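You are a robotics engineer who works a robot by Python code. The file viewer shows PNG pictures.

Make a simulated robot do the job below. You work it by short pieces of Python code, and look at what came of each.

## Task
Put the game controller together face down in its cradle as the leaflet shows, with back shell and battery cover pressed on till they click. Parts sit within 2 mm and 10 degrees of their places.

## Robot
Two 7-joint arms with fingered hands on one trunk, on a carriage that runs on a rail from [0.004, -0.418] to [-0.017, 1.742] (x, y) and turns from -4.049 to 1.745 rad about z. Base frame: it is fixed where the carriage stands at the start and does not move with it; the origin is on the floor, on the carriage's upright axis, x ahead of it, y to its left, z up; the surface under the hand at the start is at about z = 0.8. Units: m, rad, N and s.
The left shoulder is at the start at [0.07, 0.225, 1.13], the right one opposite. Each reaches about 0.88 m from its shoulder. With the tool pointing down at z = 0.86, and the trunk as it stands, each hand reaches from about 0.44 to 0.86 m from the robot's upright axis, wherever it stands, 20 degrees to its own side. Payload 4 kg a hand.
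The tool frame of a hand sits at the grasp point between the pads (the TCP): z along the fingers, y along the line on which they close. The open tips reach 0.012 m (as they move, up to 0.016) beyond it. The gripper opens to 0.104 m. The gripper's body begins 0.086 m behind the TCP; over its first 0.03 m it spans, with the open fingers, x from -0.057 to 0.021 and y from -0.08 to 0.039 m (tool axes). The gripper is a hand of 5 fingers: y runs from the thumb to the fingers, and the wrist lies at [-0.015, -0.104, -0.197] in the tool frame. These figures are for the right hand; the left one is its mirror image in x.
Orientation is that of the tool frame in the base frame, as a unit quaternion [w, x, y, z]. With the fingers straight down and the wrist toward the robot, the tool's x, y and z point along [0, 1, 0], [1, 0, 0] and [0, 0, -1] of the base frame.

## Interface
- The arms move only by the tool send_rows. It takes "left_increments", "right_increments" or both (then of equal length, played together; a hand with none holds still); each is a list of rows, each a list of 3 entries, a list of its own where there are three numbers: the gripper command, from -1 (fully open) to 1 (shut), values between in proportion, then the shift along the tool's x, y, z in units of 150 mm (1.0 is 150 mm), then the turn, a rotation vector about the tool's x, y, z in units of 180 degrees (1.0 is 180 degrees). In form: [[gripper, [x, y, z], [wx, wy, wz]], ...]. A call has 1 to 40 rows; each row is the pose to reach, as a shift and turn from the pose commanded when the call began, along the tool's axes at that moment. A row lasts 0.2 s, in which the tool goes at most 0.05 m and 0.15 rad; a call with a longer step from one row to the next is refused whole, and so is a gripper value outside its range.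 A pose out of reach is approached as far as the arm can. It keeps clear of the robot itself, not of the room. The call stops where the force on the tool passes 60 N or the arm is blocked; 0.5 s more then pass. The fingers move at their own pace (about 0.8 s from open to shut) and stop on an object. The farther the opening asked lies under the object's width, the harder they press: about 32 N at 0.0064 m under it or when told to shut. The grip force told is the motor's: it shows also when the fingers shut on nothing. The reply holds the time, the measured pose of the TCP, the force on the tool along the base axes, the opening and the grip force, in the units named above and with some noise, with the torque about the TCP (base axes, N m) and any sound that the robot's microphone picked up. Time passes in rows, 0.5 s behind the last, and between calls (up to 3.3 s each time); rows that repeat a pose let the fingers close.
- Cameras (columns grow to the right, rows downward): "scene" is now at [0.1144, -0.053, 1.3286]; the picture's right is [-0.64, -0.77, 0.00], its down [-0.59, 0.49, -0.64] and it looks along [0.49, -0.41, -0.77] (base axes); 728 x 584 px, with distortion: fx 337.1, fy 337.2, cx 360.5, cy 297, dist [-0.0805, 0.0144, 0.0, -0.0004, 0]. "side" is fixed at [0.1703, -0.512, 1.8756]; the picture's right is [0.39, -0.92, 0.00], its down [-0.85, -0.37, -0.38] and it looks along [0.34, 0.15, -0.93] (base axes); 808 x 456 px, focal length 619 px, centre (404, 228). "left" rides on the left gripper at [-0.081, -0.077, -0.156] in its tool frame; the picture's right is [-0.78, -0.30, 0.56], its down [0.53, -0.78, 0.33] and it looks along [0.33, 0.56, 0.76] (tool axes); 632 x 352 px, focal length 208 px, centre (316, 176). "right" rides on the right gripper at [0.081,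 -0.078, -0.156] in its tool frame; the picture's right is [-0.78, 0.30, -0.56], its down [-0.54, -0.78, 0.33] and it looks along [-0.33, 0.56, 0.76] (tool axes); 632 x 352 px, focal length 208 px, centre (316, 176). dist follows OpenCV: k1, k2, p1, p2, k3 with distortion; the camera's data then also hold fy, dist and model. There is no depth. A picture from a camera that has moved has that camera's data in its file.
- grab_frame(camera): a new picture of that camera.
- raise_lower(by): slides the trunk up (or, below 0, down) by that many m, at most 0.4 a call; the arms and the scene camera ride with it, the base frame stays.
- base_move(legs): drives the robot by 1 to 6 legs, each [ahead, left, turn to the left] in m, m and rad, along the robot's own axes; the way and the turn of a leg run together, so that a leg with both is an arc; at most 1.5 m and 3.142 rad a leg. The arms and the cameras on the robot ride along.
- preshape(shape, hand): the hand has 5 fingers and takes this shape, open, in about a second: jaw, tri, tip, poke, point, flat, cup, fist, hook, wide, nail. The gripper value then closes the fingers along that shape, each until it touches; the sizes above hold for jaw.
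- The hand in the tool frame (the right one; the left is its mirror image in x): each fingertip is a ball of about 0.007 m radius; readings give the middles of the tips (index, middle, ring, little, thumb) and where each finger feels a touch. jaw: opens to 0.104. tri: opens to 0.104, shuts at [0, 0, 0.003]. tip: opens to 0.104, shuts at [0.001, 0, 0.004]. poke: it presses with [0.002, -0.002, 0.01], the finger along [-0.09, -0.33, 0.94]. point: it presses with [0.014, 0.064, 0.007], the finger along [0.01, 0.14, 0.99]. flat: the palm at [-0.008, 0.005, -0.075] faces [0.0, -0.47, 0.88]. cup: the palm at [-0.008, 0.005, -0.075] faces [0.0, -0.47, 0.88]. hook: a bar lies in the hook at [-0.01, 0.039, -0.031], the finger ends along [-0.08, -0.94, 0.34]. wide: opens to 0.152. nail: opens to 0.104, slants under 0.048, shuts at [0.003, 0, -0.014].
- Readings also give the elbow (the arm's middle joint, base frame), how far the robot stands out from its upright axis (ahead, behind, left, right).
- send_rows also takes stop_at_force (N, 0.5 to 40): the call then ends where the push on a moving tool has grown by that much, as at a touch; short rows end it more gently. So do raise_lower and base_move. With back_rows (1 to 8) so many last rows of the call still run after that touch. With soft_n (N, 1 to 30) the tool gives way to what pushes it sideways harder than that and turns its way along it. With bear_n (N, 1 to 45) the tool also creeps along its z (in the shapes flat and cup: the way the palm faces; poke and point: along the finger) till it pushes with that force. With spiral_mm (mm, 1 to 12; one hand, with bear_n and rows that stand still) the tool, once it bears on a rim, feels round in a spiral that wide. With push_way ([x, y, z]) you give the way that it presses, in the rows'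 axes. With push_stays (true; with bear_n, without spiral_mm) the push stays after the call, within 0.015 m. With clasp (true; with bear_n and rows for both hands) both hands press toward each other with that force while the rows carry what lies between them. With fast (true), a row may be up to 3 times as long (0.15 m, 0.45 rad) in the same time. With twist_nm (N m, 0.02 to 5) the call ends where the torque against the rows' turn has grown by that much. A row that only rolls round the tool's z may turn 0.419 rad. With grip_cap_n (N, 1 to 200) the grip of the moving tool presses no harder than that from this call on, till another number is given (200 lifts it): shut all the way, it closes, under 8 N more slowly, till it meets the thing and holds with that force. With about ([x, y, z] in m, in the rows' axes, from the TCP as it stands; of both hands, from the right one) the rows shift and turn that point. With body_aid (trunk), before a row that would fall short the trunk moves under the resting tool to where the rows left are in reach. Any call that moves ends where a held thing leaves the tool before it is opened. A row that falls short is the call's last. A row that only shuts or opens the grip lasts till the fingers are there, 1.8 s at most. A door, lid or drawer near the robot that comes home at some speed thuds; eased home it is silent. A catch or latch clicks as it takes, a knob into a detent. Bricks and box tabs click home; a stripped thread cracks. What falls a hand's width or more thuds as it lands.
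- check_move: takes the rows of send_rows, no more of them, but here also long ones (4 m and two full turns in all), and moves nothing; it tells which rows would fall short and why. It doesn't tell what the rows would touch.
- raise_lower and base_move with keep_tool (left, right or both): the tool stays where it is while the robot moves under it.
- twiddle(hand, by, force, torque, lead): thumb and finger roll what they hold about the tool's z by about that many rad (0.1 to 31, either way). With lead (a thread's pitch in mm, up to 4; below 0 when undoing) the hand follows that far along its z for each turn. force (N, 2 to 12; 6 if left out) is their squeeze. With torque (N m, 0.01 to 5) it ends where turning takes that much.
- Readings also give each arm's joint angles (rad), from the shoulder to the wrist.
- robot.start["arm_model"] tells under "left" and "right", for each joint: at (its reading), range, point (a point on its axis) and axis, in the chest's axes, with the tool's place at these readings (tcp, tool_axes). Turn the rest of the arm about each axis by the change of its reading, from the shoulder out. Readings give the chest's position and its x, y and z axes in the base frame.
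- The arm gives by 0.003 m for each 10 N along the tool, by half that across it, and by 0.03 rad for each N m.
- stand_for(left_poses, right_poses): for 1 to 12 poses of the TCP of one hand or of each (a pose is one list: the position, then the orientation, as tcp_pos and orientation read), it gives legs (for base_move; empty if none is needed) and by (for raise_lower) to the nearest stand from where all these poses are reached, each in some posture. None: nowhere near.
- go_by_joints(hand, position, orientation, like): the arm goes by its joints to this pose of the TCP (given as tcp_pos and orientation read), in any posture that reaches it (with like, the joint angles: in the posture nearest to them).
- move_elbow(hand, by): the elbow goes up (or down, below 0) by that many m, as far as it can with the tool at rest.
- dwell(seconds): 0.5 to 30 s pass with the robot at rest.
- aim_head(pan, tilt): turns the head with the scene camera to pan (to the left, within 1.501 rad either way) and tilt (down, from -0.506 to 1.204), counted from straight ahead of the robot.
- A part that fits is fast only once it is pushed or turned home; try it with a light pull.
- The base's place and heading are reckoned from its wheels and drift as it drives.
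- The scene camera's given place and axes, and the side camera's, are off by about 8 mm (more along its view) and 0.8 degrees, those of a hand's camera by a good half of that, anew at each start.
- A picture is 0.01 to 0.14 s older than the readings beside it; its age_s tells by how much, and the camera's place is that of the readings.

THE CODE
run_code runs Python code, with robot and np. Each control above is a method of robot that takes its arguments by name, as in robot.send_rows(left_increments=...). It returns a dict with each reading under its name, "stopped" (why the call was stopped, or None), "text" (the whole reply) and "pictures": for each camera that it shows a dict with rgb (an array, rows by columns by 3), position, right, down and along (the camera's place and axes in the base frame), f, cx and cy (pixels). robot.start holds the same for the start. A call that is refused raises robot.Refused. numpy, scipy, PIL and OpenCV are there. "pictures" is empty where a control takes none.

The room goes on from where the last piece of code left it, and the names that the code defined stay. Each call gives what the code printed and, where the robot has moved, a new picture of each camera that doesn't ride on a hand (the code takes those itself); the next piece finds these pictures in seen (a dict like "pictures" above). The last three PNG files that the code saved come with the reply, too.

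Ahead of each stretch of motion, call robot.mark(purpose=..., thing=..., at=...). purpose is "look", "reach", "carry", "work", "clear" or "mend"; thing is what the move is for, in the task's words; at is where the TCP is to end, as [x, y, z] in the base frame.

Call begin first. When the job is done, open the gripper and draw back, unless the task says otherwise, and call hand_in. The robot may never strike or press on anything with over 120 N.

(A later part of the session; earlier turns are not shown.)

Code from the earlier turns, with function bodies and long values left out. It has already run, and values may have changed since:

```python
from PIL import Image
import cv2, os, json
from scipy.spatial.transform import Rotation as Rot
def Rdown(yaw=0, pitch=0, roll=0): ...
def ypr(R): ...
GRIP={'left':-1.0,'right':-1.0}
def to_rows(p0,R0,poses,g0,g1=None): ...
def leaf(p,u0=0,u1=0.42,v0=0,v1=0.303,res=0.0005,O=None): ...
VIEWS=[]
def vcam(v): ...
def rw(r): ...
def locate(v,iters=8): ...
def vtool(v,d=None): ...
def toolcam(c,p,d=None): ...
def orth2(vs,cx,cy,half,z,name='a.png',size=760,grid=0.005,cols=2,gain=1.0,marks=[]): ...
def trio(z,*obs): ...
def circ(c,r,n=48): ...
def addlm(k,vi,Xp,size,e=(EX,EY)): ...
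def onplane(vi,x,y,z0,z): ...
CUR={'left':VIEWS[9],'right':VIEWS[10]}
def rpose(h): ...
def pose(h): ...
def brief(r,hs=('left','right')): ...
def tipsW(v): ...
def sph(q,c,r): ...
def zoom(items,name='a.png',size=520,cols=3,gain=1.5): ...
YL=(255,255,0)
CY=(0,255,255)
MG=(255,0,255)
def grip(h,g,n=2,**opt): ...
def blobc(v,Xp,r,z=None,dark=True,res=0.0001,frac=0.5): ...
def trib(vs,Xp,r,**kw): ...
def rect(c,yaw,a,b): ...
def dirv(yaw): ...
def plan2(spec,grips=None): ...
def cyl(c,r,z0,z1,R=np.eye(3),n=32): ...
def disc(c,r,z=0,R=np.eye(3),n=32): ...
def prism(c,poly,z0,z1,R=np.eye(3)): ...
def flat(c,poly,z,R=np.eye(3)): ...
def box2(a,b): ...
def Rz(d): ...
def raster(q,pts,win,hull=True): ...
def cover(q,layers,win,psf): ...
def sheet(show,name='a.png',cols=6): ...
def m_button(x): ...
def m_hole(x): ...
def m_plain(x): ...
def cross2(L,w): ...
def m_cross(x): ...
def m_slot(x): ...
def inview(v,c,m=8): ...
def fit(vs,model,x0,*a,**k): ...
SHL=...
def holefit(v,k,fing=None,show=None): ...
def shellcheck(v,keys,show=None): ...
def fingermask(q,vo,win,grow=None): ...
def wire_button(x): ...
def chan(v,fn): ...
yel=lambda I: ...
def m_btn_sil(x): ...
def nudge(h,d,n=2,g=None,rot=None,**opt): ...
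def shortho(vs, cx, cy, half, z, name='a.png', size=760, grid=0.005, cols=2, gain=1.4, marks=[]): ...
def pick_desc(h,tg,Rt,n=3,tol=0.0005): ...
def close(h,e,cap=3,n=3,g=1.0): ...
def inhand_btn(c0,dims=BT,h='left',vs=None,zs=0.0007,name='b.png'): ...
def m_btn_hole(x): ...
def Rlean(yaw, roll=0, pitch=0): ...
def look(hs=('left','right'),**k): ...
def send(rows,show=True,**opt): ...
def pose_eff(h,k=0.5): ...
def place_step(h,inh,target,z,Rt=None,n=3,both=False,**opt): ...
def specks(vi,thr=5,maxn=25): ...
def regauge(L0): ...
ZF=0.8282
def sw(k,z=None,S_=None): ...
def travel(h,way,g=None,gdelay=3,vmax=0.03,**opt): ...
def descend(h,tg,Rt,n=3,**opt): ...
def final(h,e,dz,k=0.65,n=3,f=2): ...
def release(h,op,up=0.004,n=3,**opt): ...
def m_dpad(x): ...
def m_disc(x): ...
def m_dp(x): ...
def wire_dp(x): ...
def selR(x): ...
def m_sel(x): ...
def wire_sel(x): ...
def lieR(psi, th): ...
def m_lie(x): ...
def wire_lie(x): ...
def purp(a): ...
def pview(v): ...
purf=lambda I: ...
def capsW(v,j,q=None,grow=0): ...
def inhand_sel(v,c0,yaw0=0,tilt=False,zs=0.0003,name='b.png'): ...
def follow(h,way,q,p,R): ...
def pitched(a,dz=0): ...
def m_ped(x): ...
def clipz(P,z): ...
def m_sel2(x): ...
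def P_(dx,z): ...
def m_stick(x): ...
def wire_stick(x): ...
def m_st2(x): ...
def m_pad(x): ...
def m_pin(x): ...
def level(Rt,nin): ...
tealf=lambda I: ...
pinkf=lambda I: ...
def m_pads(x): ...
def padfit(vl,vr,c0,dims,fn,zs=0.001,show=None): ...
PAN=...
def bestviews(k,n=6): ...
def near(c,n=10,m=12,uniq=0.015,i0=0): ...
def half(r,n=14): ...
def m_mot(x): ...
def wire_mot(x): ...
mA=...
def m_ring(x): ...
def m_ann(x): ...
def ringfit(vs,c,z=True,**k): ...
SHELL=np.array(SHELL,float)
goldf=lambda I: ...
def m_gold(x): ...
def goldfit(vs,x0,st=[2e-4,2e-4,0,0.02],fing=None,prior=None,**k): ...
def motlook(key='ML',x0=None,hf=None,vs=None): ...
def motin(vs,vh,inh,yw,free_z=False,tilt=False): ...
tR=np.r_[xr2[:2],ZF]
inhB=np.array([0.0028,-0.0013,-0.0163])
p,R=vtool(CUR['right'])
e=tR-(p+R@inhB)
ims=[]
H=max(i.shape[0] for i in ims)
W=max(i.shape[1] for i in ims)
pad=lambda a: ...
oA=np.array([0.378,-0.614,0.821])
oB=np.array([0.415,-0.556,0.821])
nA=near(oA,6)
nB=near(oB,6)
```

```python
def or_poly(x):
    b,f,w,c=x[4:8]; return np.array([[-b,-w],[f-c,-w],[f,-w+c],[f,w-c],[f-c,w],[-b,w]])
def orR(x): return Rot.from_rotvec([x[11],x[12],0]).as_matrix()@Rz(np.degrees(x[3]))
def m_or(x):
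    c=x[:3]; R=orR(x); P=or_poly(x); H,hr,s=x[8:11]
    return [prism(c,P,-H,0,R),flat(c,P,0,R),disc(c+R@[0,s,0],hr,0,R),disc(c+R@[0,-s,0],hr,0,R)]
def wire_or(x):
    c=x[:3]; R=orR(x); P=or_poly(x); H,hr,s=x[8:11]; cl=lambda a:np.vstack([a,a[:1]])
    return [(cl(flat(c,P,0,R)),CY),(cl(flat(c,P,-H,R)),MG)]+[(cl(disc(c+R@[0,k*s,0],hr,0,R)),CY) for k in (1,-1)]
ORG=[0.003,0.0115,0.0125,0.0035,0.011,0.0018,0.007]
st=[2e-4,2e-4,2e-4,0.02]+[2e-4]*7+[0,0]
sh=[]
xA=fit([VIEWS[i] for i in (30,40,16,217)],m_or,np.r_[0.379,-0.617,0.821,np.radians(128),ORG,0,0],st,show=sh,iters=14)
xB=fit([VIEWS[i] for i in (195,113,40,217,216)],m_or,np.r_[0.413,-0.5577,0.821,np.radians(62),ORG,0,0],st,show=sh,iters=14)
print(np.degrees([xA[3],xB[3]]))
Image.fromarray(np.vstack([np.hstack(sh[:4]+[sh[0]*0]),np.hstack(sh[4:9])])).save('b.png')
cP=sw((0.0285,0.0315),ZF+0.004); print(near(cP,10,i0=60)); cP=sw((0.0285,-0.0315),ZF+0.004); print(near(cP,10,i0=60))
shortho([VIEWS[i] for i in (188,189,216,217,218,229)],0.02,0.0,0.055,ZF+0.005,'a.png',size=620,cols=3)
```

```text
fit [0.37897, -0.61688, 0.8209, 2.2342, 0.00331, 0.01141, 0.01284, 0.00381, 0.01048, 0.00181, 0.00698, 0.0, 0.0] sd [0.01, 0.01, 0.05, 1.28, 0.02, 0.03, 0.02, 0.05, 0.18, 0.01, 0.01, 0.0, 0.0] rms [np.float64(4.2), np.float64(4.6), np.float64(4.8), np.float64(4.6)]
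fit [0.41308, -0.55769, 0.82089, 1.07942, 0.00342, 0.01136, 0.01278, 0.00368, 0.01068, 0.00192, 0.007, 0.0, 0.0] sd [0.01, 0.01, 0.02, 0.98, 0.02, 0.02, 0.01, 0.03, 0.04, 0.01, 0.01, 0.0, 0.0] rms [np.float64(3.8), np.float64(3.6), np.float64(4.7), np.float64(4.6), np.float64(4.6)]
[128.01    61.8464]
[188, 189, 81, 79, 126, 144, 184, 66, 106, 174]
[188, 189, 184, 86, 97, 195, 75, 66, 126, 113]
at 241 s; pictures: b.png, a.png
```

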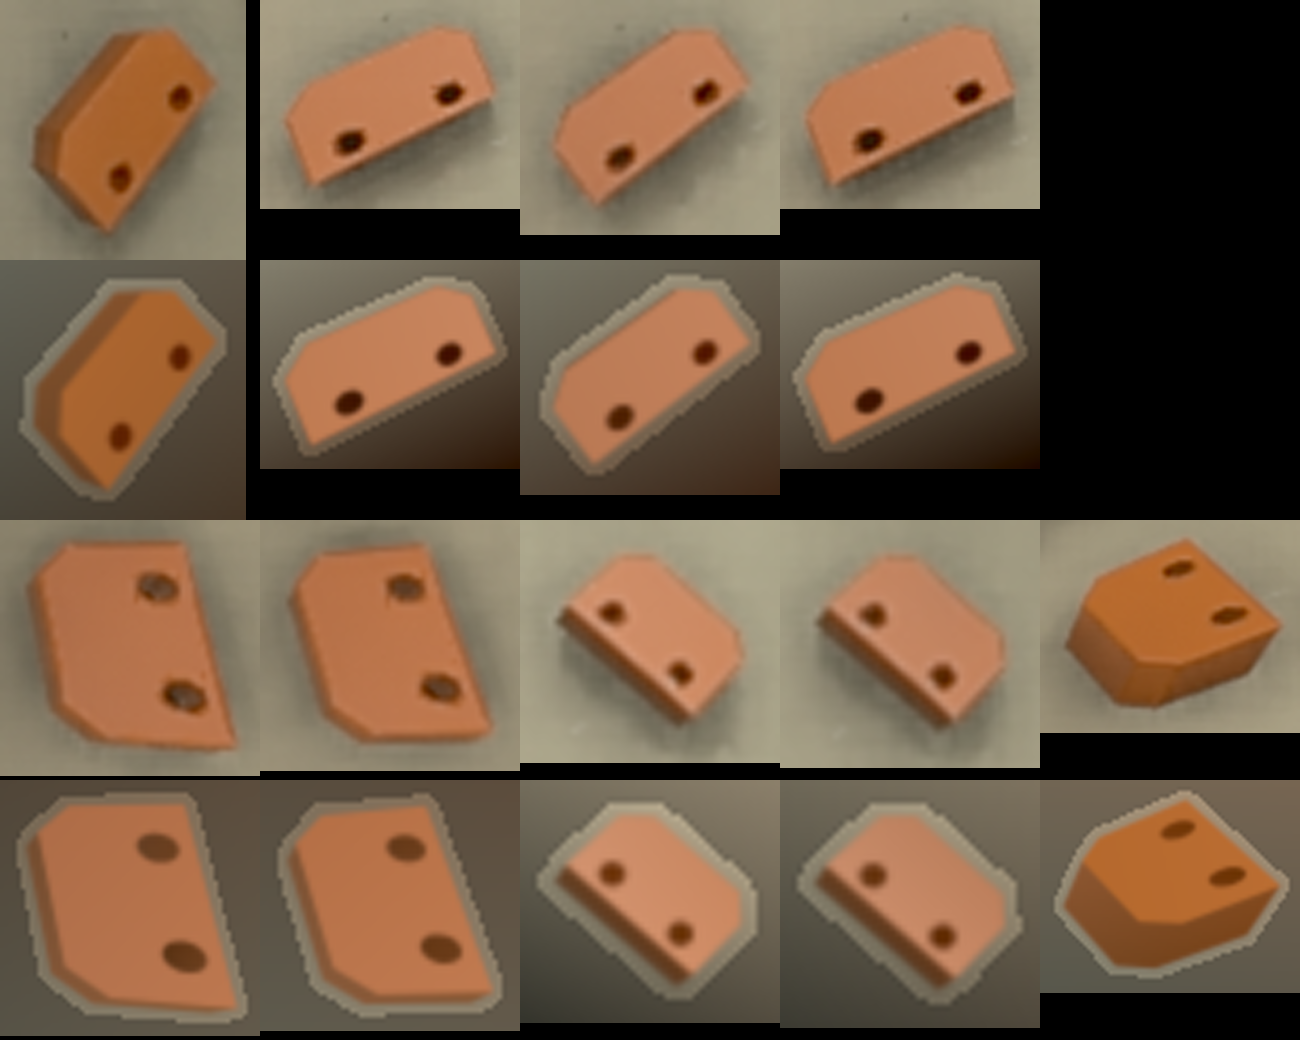

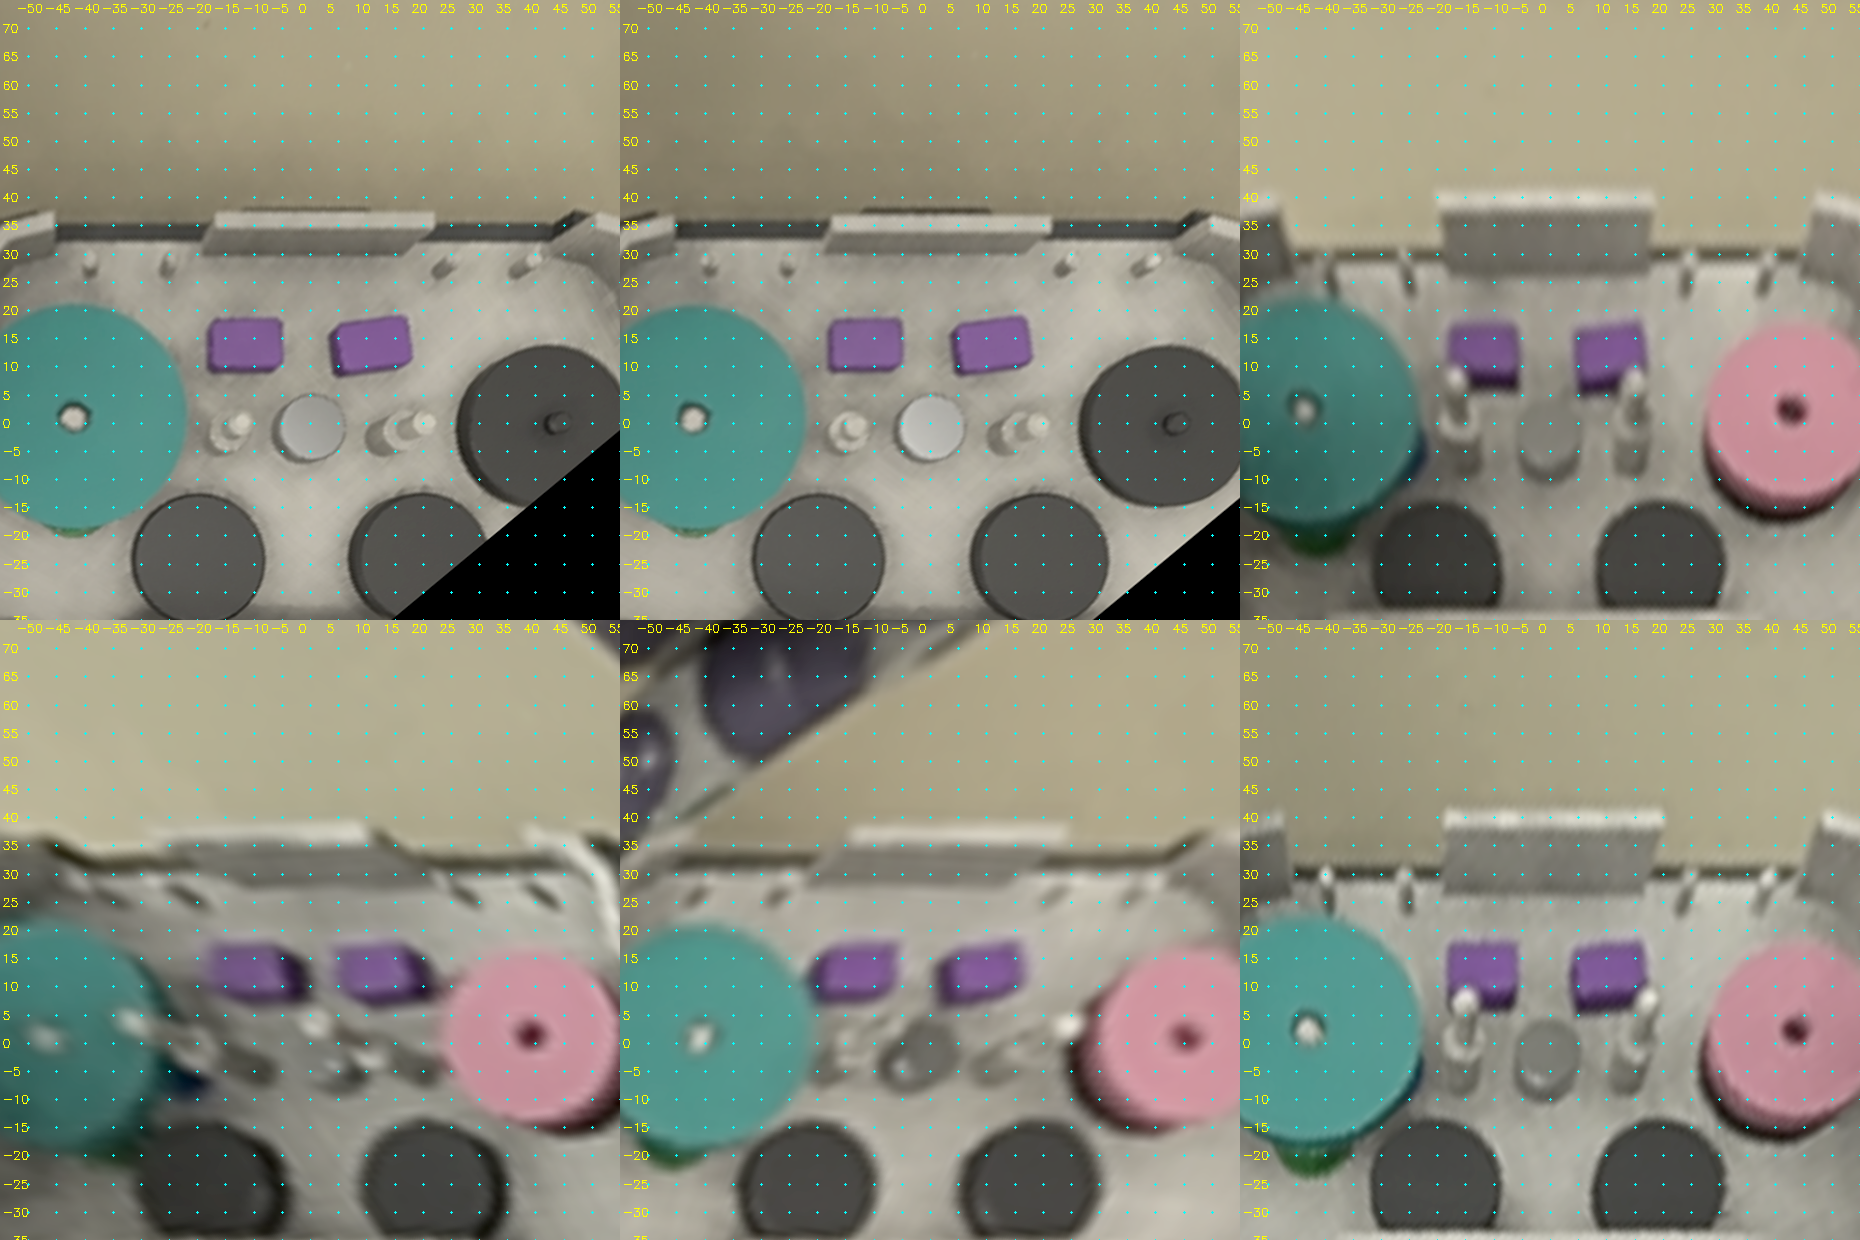

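```python
ORG=[0.0034,0.0114,0.0128,0.0037,0.0108,0.0019,0.007]
def toS(p,S_=None):
    S_=SHELL if S_ is None else S_; return np.r_[(Rz(-S_[2])@(np.array(p)-np.r_[S_[:2],0]))[:2],p[2]-ZF]
sh=[]
for ids in ([188,189,184,174],[216,217,218,228,229,223]):
    print(ids)
    for y in (0.0385,0.0245,-0.0245,-0.0385):
        x0=np.r_[sw((0.0285,y),ZF+0.0055),0.0011,ZF]
        x=fit([VIEWS[i] for i in ids],m_pin,x0,[2e-4,2e-4,2e-4,1e-4,0],iters=12,margin=2,verbose=False,show=sh)
        print((toS(x[:3])*1000).round(2),round(x[3]*1000,2))
print(len(sh)); sheet_=[cv2.resize(a,None,fx=.6,fy=.6) for a in sh]
while len(sheet_)%10: sheet_.append(sheet_[0]*0)
Image.fromarray(np.vstack([np.hstack(sheet_[i:i+10]) for i in range(0,len(sheet_),10)])).save('a.png')
```

```text
[188, 189, 184, 174]
[28.96 39.01  5.27] 1.34
[28.78 24.83  6.11] 1.34
[ 28.76 -25.24   5.68] 1.34
[ 28.78 -39.35   5.48] 1.34
[216, 217, 218, 228, 229, 223]
[27.94 39.58  5.95] 0.81
[27.91 25.46  6.31] 0.8
[ 27.95 -24.49   5.78] 0.8
[ 27.94 -38.6    5.43] 0.68
40
at 241 s; pictures: a.png
```

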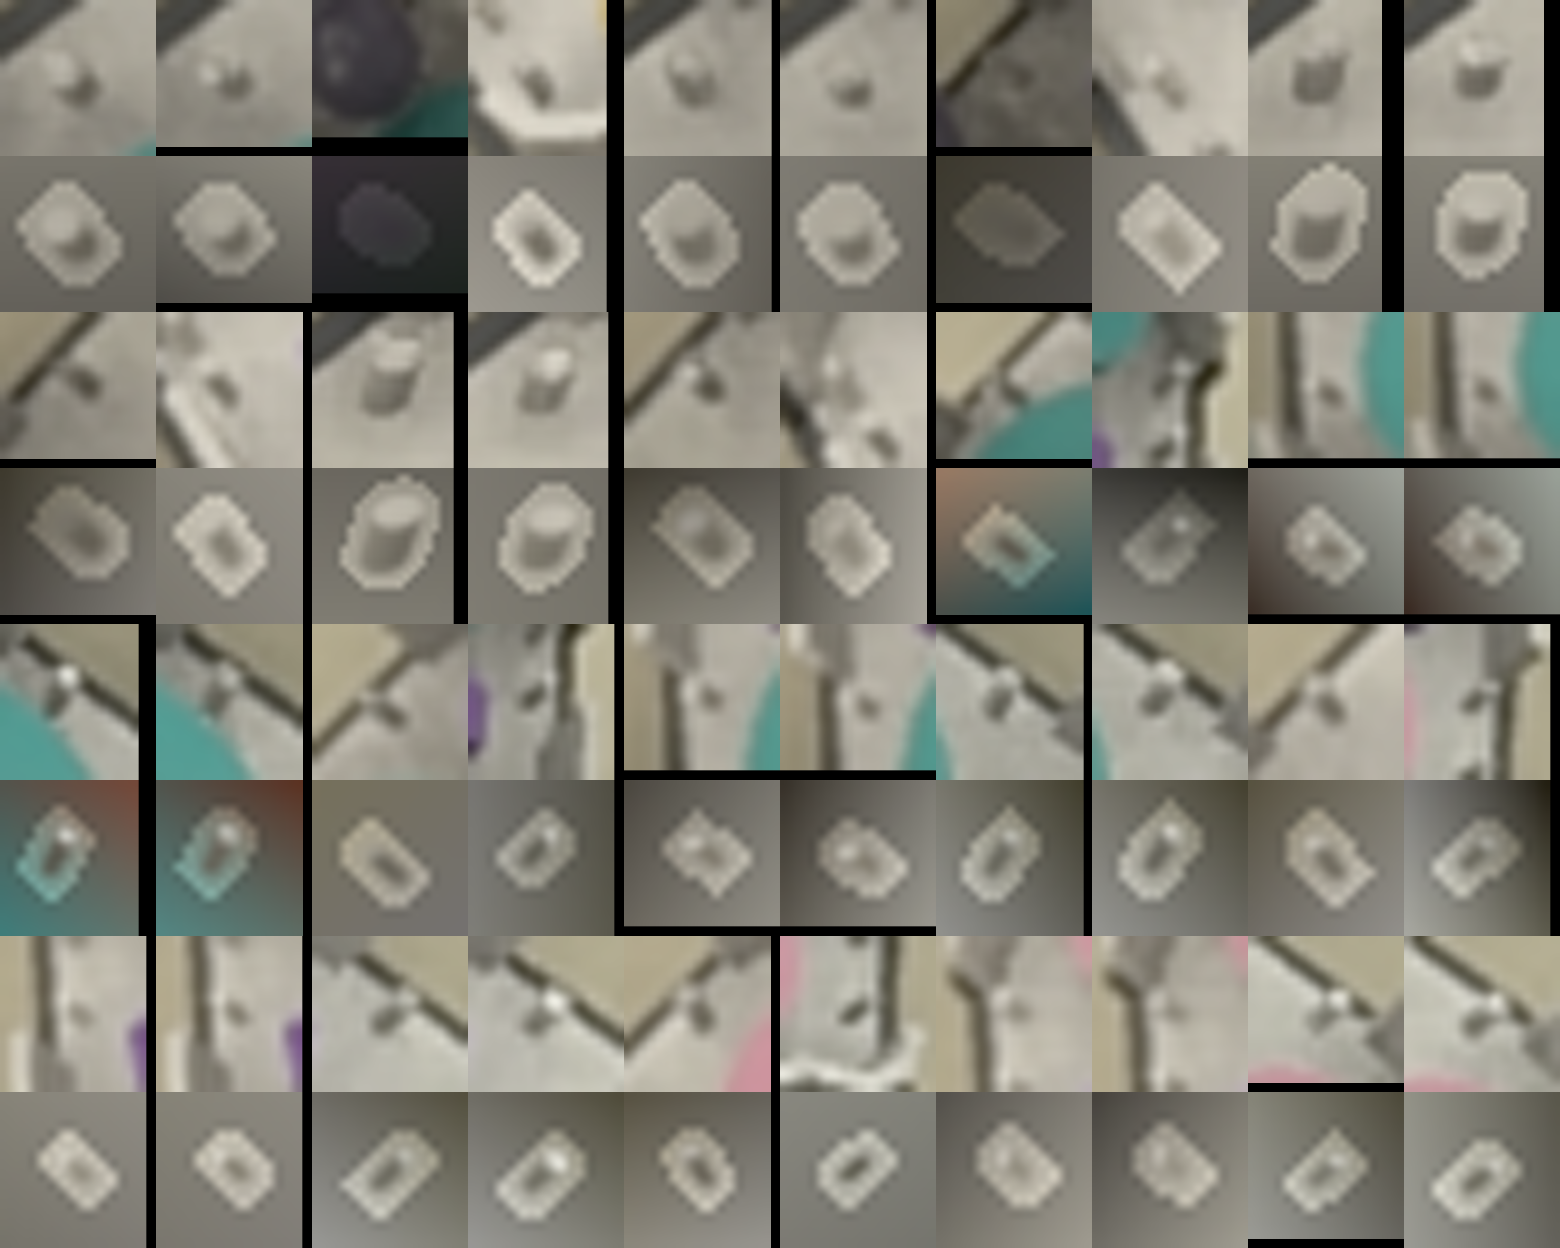

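```python
SHELL=np.r_[(np.r_[SHELL[:2],0]+Rz(SHELL[2])@[-0.0005,0.00045,0])[:2],SHELL[2]]
SHL['OL']=(0.02845,0.032); SHL['OR']=(0.02845,-0.032)
def orfit(vs,x0,fing=None,z=False,tilt=False,show=None,margin=1.5):
    return fit(vs,m_or,x0,[2e-4,2e-4,2e-4*z,0.02]+[0]*7+[0.01*tilt]*2,fing=fing,show=show,iters=12,margin=margin,verbose=False)
xB=np.r_[xB[:4],ORG,0,0]; xA=np.r_[xA[:4],ORG,0,0]
inO=np.array([0.0028,-0.0048,-0.0095])
RB=Rdown(np.degrees(xB[3])); tg=xB[:3]-RB@inO; print(tg)
robot.mark(purpose='reach',thing='shoulder button',at=[float(a) for a in tg])
p,R=pose('right')
r=travel('right',[(p+[0,0,0.02],Rdown(2)),(tg+[0.003,0.02,0.042],Rdown(52)),(tg+[0,0,0.014],RB)])
look(('right',),n=6); vr=VIEWS[-1]
x1=orfit([vr],xB,fing=[vr]); print((x1[:3]-xB[:3])*1000,np.degrees(x1[3]-xB[3]))
zoom([(vr,x1[:3],0.03,wire_or(x1)),(vr,x1[:3],0.09,[])],'a.png',size=700,cols=2)
```

```text
[ 0.4178 -0.5548  0.8114]
t 244.6 stopped: None
  right [0.4155, -0.5544, 0.8243] F [-1.7, -0.1, -0.2] T [0.01, -0.01, 0.02] open 0.0204 gf 0.0 tips [0.0019, 0.0181, -0.014] [0.0037, -0.0182, -0.0149]
right view 230 tool [ 0.4153 -0.5542  0.8249] [61.5  -0.35  0.27] n,res,sd 44 0.03 0.31 vs cmd [-3.   1.  -1.1]
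[-0.0922 -0.0075  0.    ] -1.3029037933686647
at 245 s; pictures: scene, side, a.png
```

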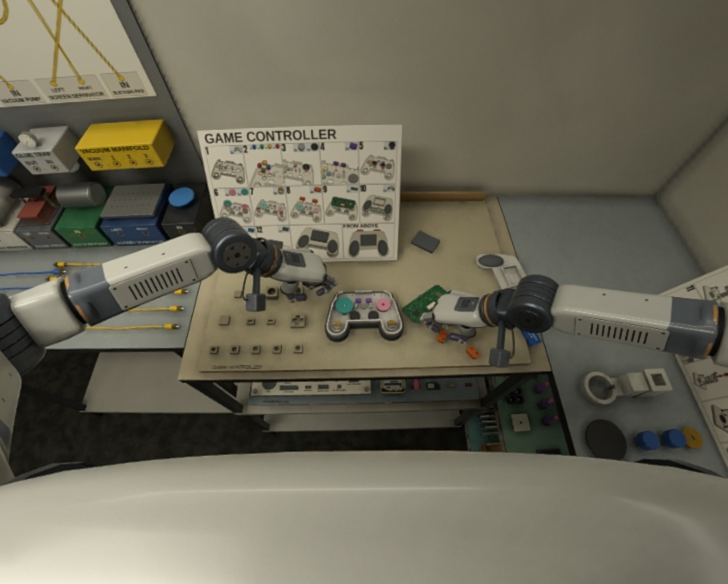

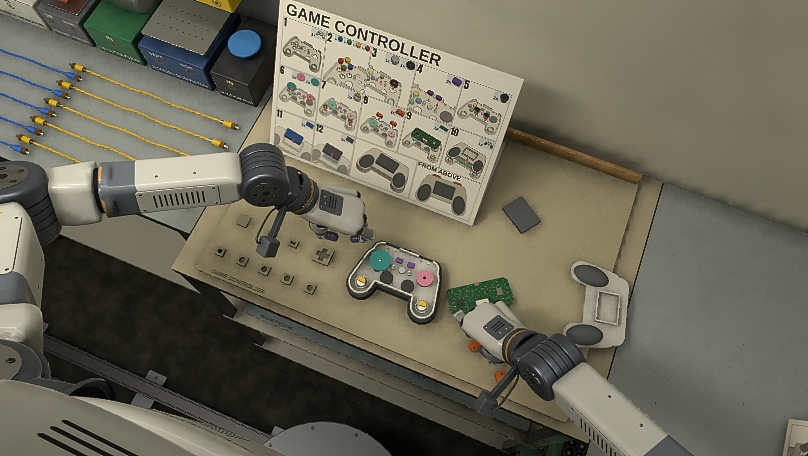

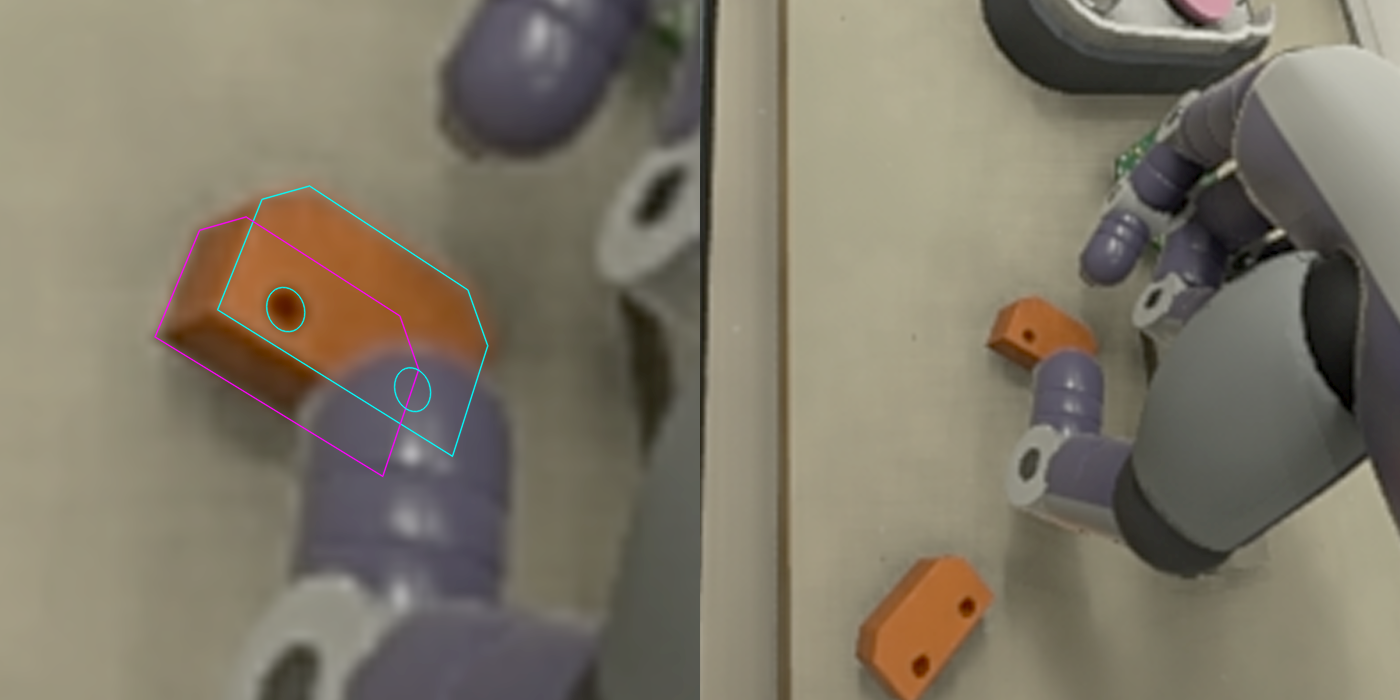

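```python
e=descend('right',tg,RB,n=3,stop_at_force=3)
vr=VIEWS[-1]; p,R=vtool(vr)
x1=orfit([vr],xB,fing=[vr]); print('in hand',R.T@(x1[:3]-p)*1000,np.degrees(x1[3])-ypr(R)[0])
zoom([(vr,x1[:3],0.03,wire_or(x1)),(vr,x1[:3],0.03,[])],'a.png',size=700,cols=2)
```

```text
t 246.4 stopped: None
  right [0.4166, -0.5544, 0.8091] F [-0.4, 0.0, 1.1] T [-0.02, 0.03, -0.01] open 0.0204 gf 0.0 tips [0.0019, 0.0181, -0.014] [0.0037, -0.0182, -0.0149]
right view 231 tool [ 0.4173 -0.5547  0.8103] [62.04  0.07  0.06] n,res,sd 36 0.05 0.15 vs cmd [-2.   0.7 -1.7]
err [ 0.53 -0.03  1.11]
in hand [  2.0157  -4.7208 -10.5998] -0.16616815969173615
at 246 s; pictures: scene, side, a.png
```

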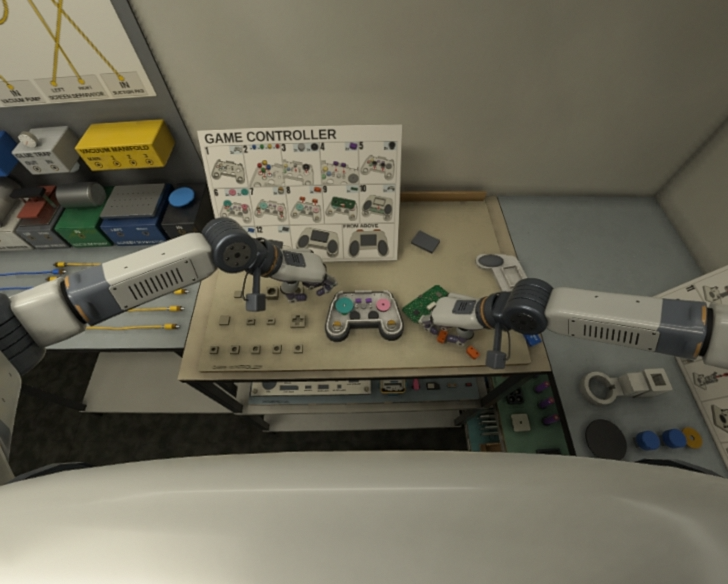

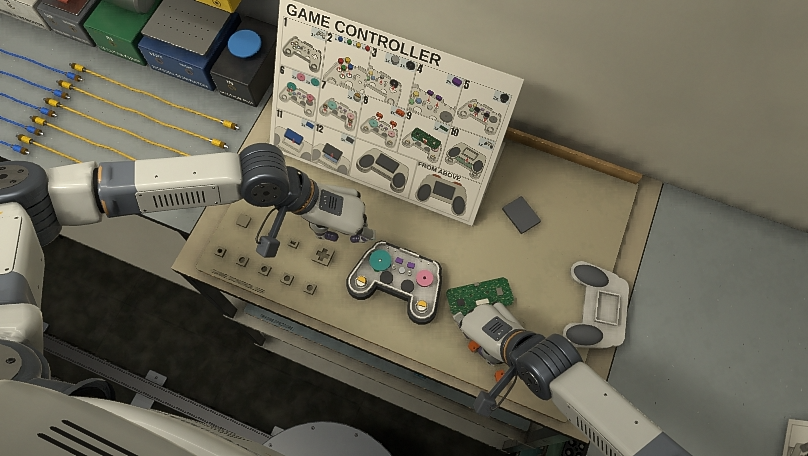

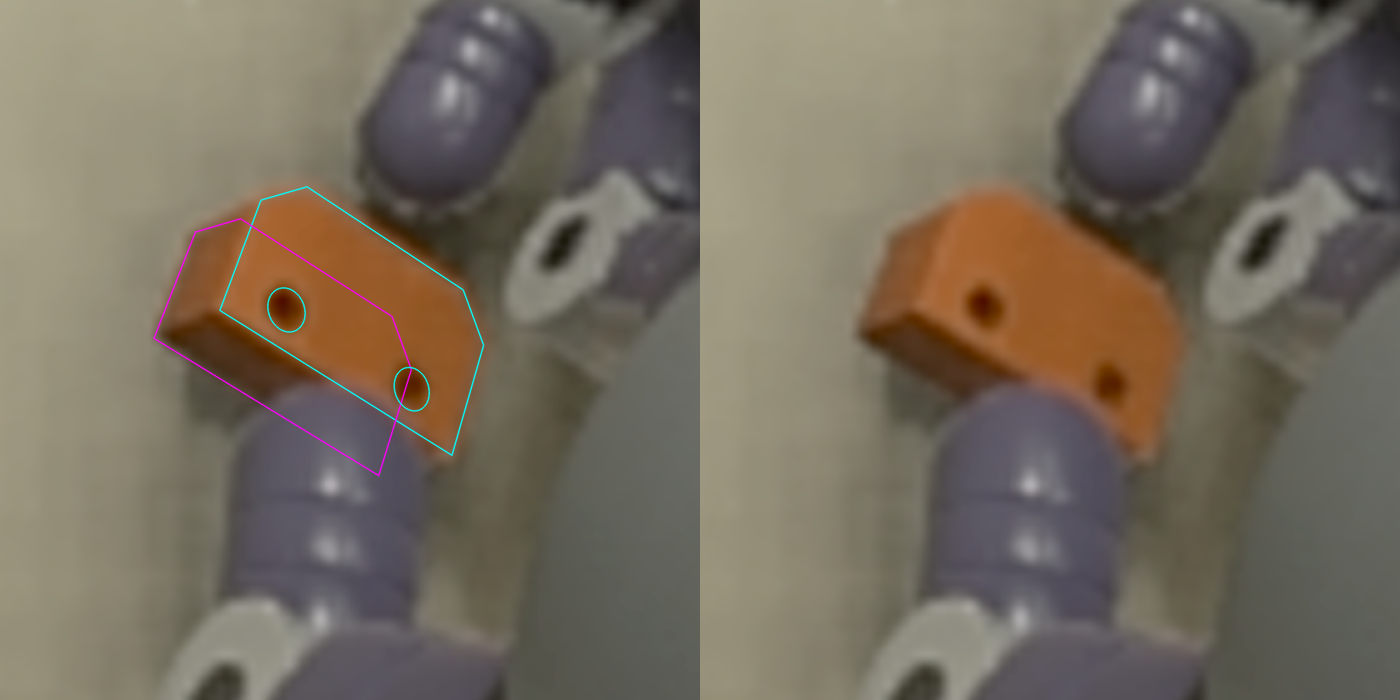

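```python
r=close('right',np.array([0.0004,-0.0002,0.0007]),cap=4,n=3)
look(('right',),n=6); vr=VIEWS[-1]; p,R=vtool(vr)
x1=orfit([vr],xB,fing=[vr]); print('in hand',R.T@(x1[:3]-p)*1000,np.degrees(x1[3])-ypr(R)[0]); in1=R.T@(x1[:3]-p)
robot.mark(purpose='carry',thing='shoulder button',at=[float(a) for a in sw('OR',0.83)])
r=send({'right_increments':to_rows(p,R,[(p+[0,0,dz],R) for dz in (0.004,0.012,0.022,0.03)],GRIP['right'])})
look(('right',),n=6); v2=VIEWS[-1]; p,R=vtool(v2)
x2=orfit([v2],np.r_[p+R@in1,x1[3:]],fing=[v2]); print('in hand',R.T@(x2[:3]-p)*1000,np.degrees(x2[3])-ypr(R)[0])
x3=orfit([v2],x2,fing=[v2],tilt=True); print('in hand',R.T@(x3[:3]-p)*1000,np.degrees(x3[3])-ypr(R)[0],np.degrees(x3[11:]))
zoom([(vr,x1[:3],0.022,wire_or(x1)),(v2,x2[:3],0.022,wire_or(x2))],'a.png',size=700,cols=2)
```

```text
t 248.0 stopped: None
  right [0.4173, -0.5539, 0.8109] F [1.2, -1.0, 1.1] T [-0.02, 0.01, 0.01] open 0.0105 gf 4.0 tips [0.0042, 0.0112, -0.0139] [0.0027, -0.0143, -0.0153]
  > left_mean force: [0.21, 0.09, -0.04]
  > right_mean force: [0.17, -0.34, 1.46]
  > right_touch: [[0.0013, 0.0055, -0.0079], -, -, -, [0.0005, -0.0091, -0.0094]]
right view 232 tool [ 0.4176 -0.5546  0.8115] [62.02  0.02 -0.  ] n,res,sd 37 0.04 0.13 vs cmd [-2.2  1.  -1.1]
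in hand [ 2.4466 -5.9574 -9.37  ] 0.21607555772119014
t 249.3 stopped: None
  right [0.418, -0.5553, 0.8405] F [0.5, -0.2, 0.6] T [-0.02, 0.03, 0.01] open 0.0101 gf 4.4 tips [0.0042, 0.0112, -0.0139] [0.0027, -0.0143, -0.0153]
  > right_touch: [[-0.0003, 0.0057, -0.0082], -, -, -, [0.0001, -0.0095, -0.008]]
right view 233 tool [ 0.418  -0.5552  0.8421] [62.03  0.04 -0.04] n,res,sd 47 0.04 0.18 vs cmd [-1.7  0.1 -0.5]
in hand [ 2.2147 -5.99   -9.3699] 2.37724783856941
in hand [ 2.8617 -6.0968 -9.3702] -0.12636297498923454 [-2.858  -5.5805]
at 249 s; pictures: scene, side, a.png
```

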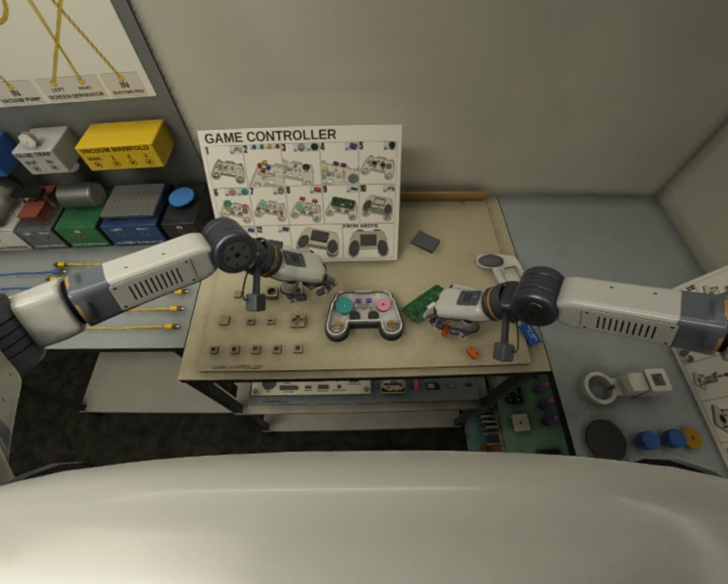

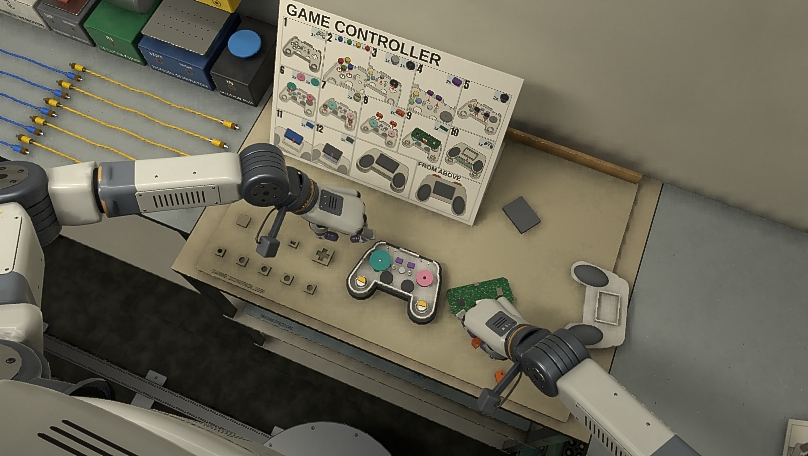

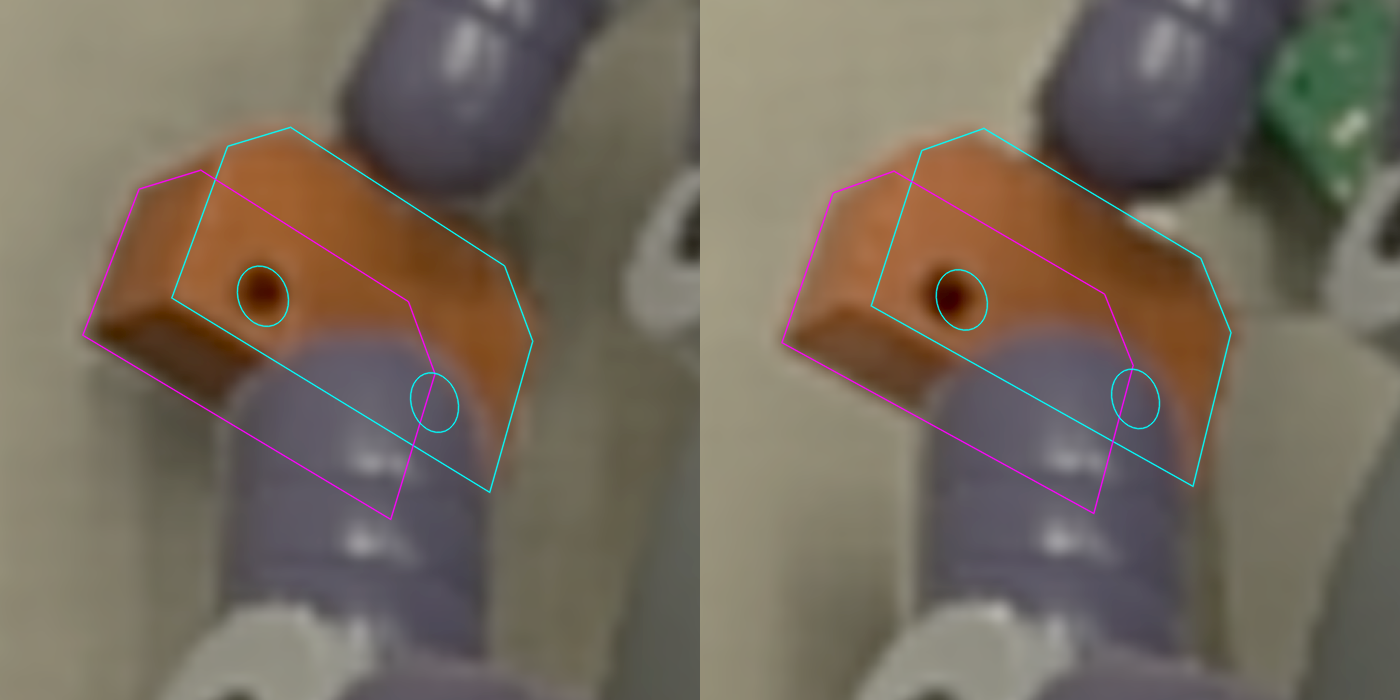

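```python
def inhand(x,v,Rf=None):
    p,R=vtool(v); Rp=orR(x) if Rf is None else Rf; return R.T@(x[:3]-p),R.T@Rp
def handfor(ih,c,Rp):
    Rt=Rp@ih[1].T; return np.array(c)-Rt@ih[0],Rt
def xfrom(ih,v,par):
    p,R=vtool(v); Rp=R@ih[1]; n=Rp[:,2]; ax=np.cross([0,0,1],n); ax*=np.arcsin(min(1,np.linalg.norm(ax)))/max(np.linalg.norm(ax),1e-9)
    Ry=Rot.from_rotvec(ax).as_matrix().T@Rp
    return np.r_[p+R@ih[0],np.arctan2(Ry[1,0],Ry[0,0]),par,ax[:2]]
ihO=inhand(x3,v2)
tO=sw('OR',ZF+0.0108); ph,Rh=handfor(ihO,tO+[0,0,0.015],Rz(SHELL[2])); print(ph,ypr(Rh))
p,R=pose('right')
wr=[(p+[0.012,0.016,0.016],Rdown(54)),(ph+[-0.012,-0.02,0.014],Rz(8)@Rh),(ph,Rh)]
wl=[(np.array([0.490,-0.245,0.875]),Rdown(-80))]
rows=plan2({'left':(wl,0,{}),'right':(wr,0,{'vmax':0.025})}); print(robot.check_move(**rows)['text'])
```

```text
[ 0.5183 -0.4213  0.8444] [0.6256 0.1305 6.2325]
every row is in reach
left fingertips at the last pose, as now bent (base frame): [[0.49, -0.262, 0.89], [0.498, -0.239, 0.923], [0.514, -0.233, 0.932], [0.524, -0.23, 0.938], [0.485, -0.228, 0.891]]
right fingertips at the last pose, as now bent (base frame): [[0.53, -0.418, 0.857], [0.515, -0.435, 0.896], [0.513, -0.452, 0.901], [0.512, -0.464, 0.905], [0.505, -0.42, 0.857]]
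at 249 s; pictures: scene, side
```

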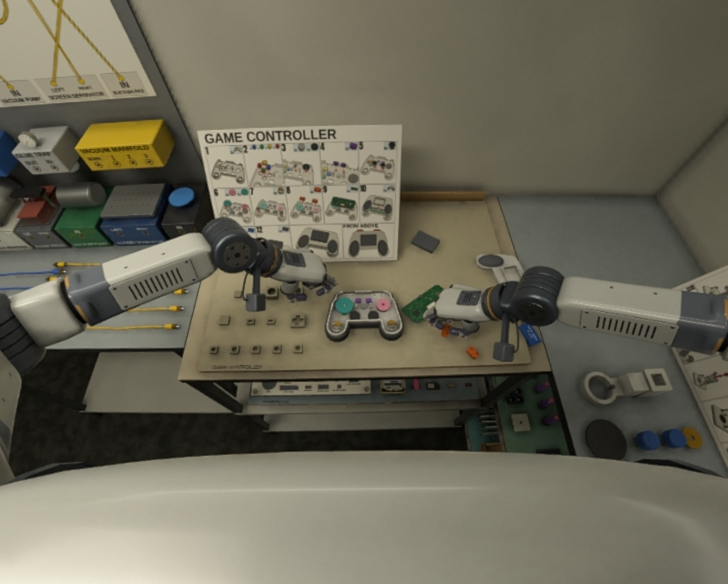

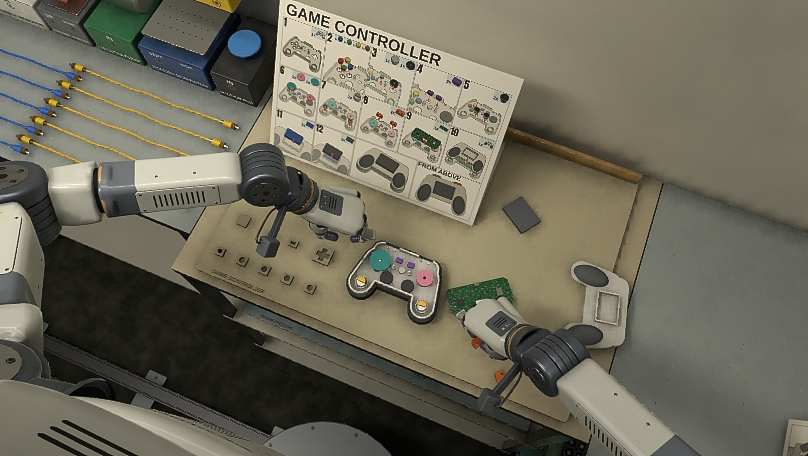

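```python
r=send(rows)
look(n=6); vl,vr=VIEWS[-2],VIEWS[-1]
def orlook(ih,key,hold=True):
    vl,vr=VIEWS[-2],VIEWS[-1]; sh=[]
    x0=xfrom(ih,vr,ORG) if hold else ih
    x=orfit([vl,vr],x0,fing=[vr],z=True,tilt=True,show=sh)
    tO=sw(key,ZF+0.0108); bot=x[:3]+orR(x)@[0,0,-0.0108]
    print('top',((x[:3]-tO)*1000).round(2),'foot',((bot-sw(key))*1000).round(2),'yaw',round(np.degrees(x[3])-SHELL[2],1),'tilt',np.degrees(x[11:]).round(1),'moved in hand',((x[:3]-x0[:3])*1000).round(2))
    pins=[(circ(sw((SHL[key][0],SHL[key][1]+s),ZF+0.006),0.0012),YL) for s in (0.007,-0.007)]
    c=(x[:3]+sw(key))/2
    zoom([(v,c,0.028,m) for m in (wire_or(x)+pins,[]) for v in (vl,vr)],'a.png',size=640,cols=2)
    Image.fromarray(np.hstack(sh)).save('b.png')
    return x
x=orlook(ihO,'OR')
```

```text
t 252.0 stopped: None
  left [0.4896, -0.2441, 0.8771] F [-0.2, -0.2, 0.3] T [-0.01, 0.0, 0.01] open 0.0194 gf 0.0 tips [-0.0023, 0.0177, -0.0134] [-0.002, -0.0172, -0.0147]
  right [0.5192, -0.4212, 0.8399] F [-0.2, -0.3, -0.6] T [-0.03, 0.01, 0.0] open 0.0095 gf 3.7 tips [0.0036, 0.0124, -0.0128] [0.0035, -0.0137, -0.0156]
  > right_touch: [[-0.0004, 0.0074, -0.0075], -, -, -, [0.0002, -0.0076, -0.0081]]
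left view 234 tool [ 0.4894 -0.2453  0.8759] [-79.84   0.15   0.11] n,res,sd 35 0.07 0.09 vs cmd [-2.5 -0.5 -0.2]
right view 235 tool [ 0.52  -0.421  0.842] [ 0.44 -0.03  5.91] n,res,sd 19 0.05 0.11 vs cmd [ 0.6 -0.  -1.7]
top [ 2.88  0.8  11.14] foot [ 2.16 -0.42 11.23] yaw -3.7 tilt [-6.5  3.9] moved in hand [ 1.22  0.41 -1.45]
at 252 s; pictures: scene, side, a.png, b.png
```

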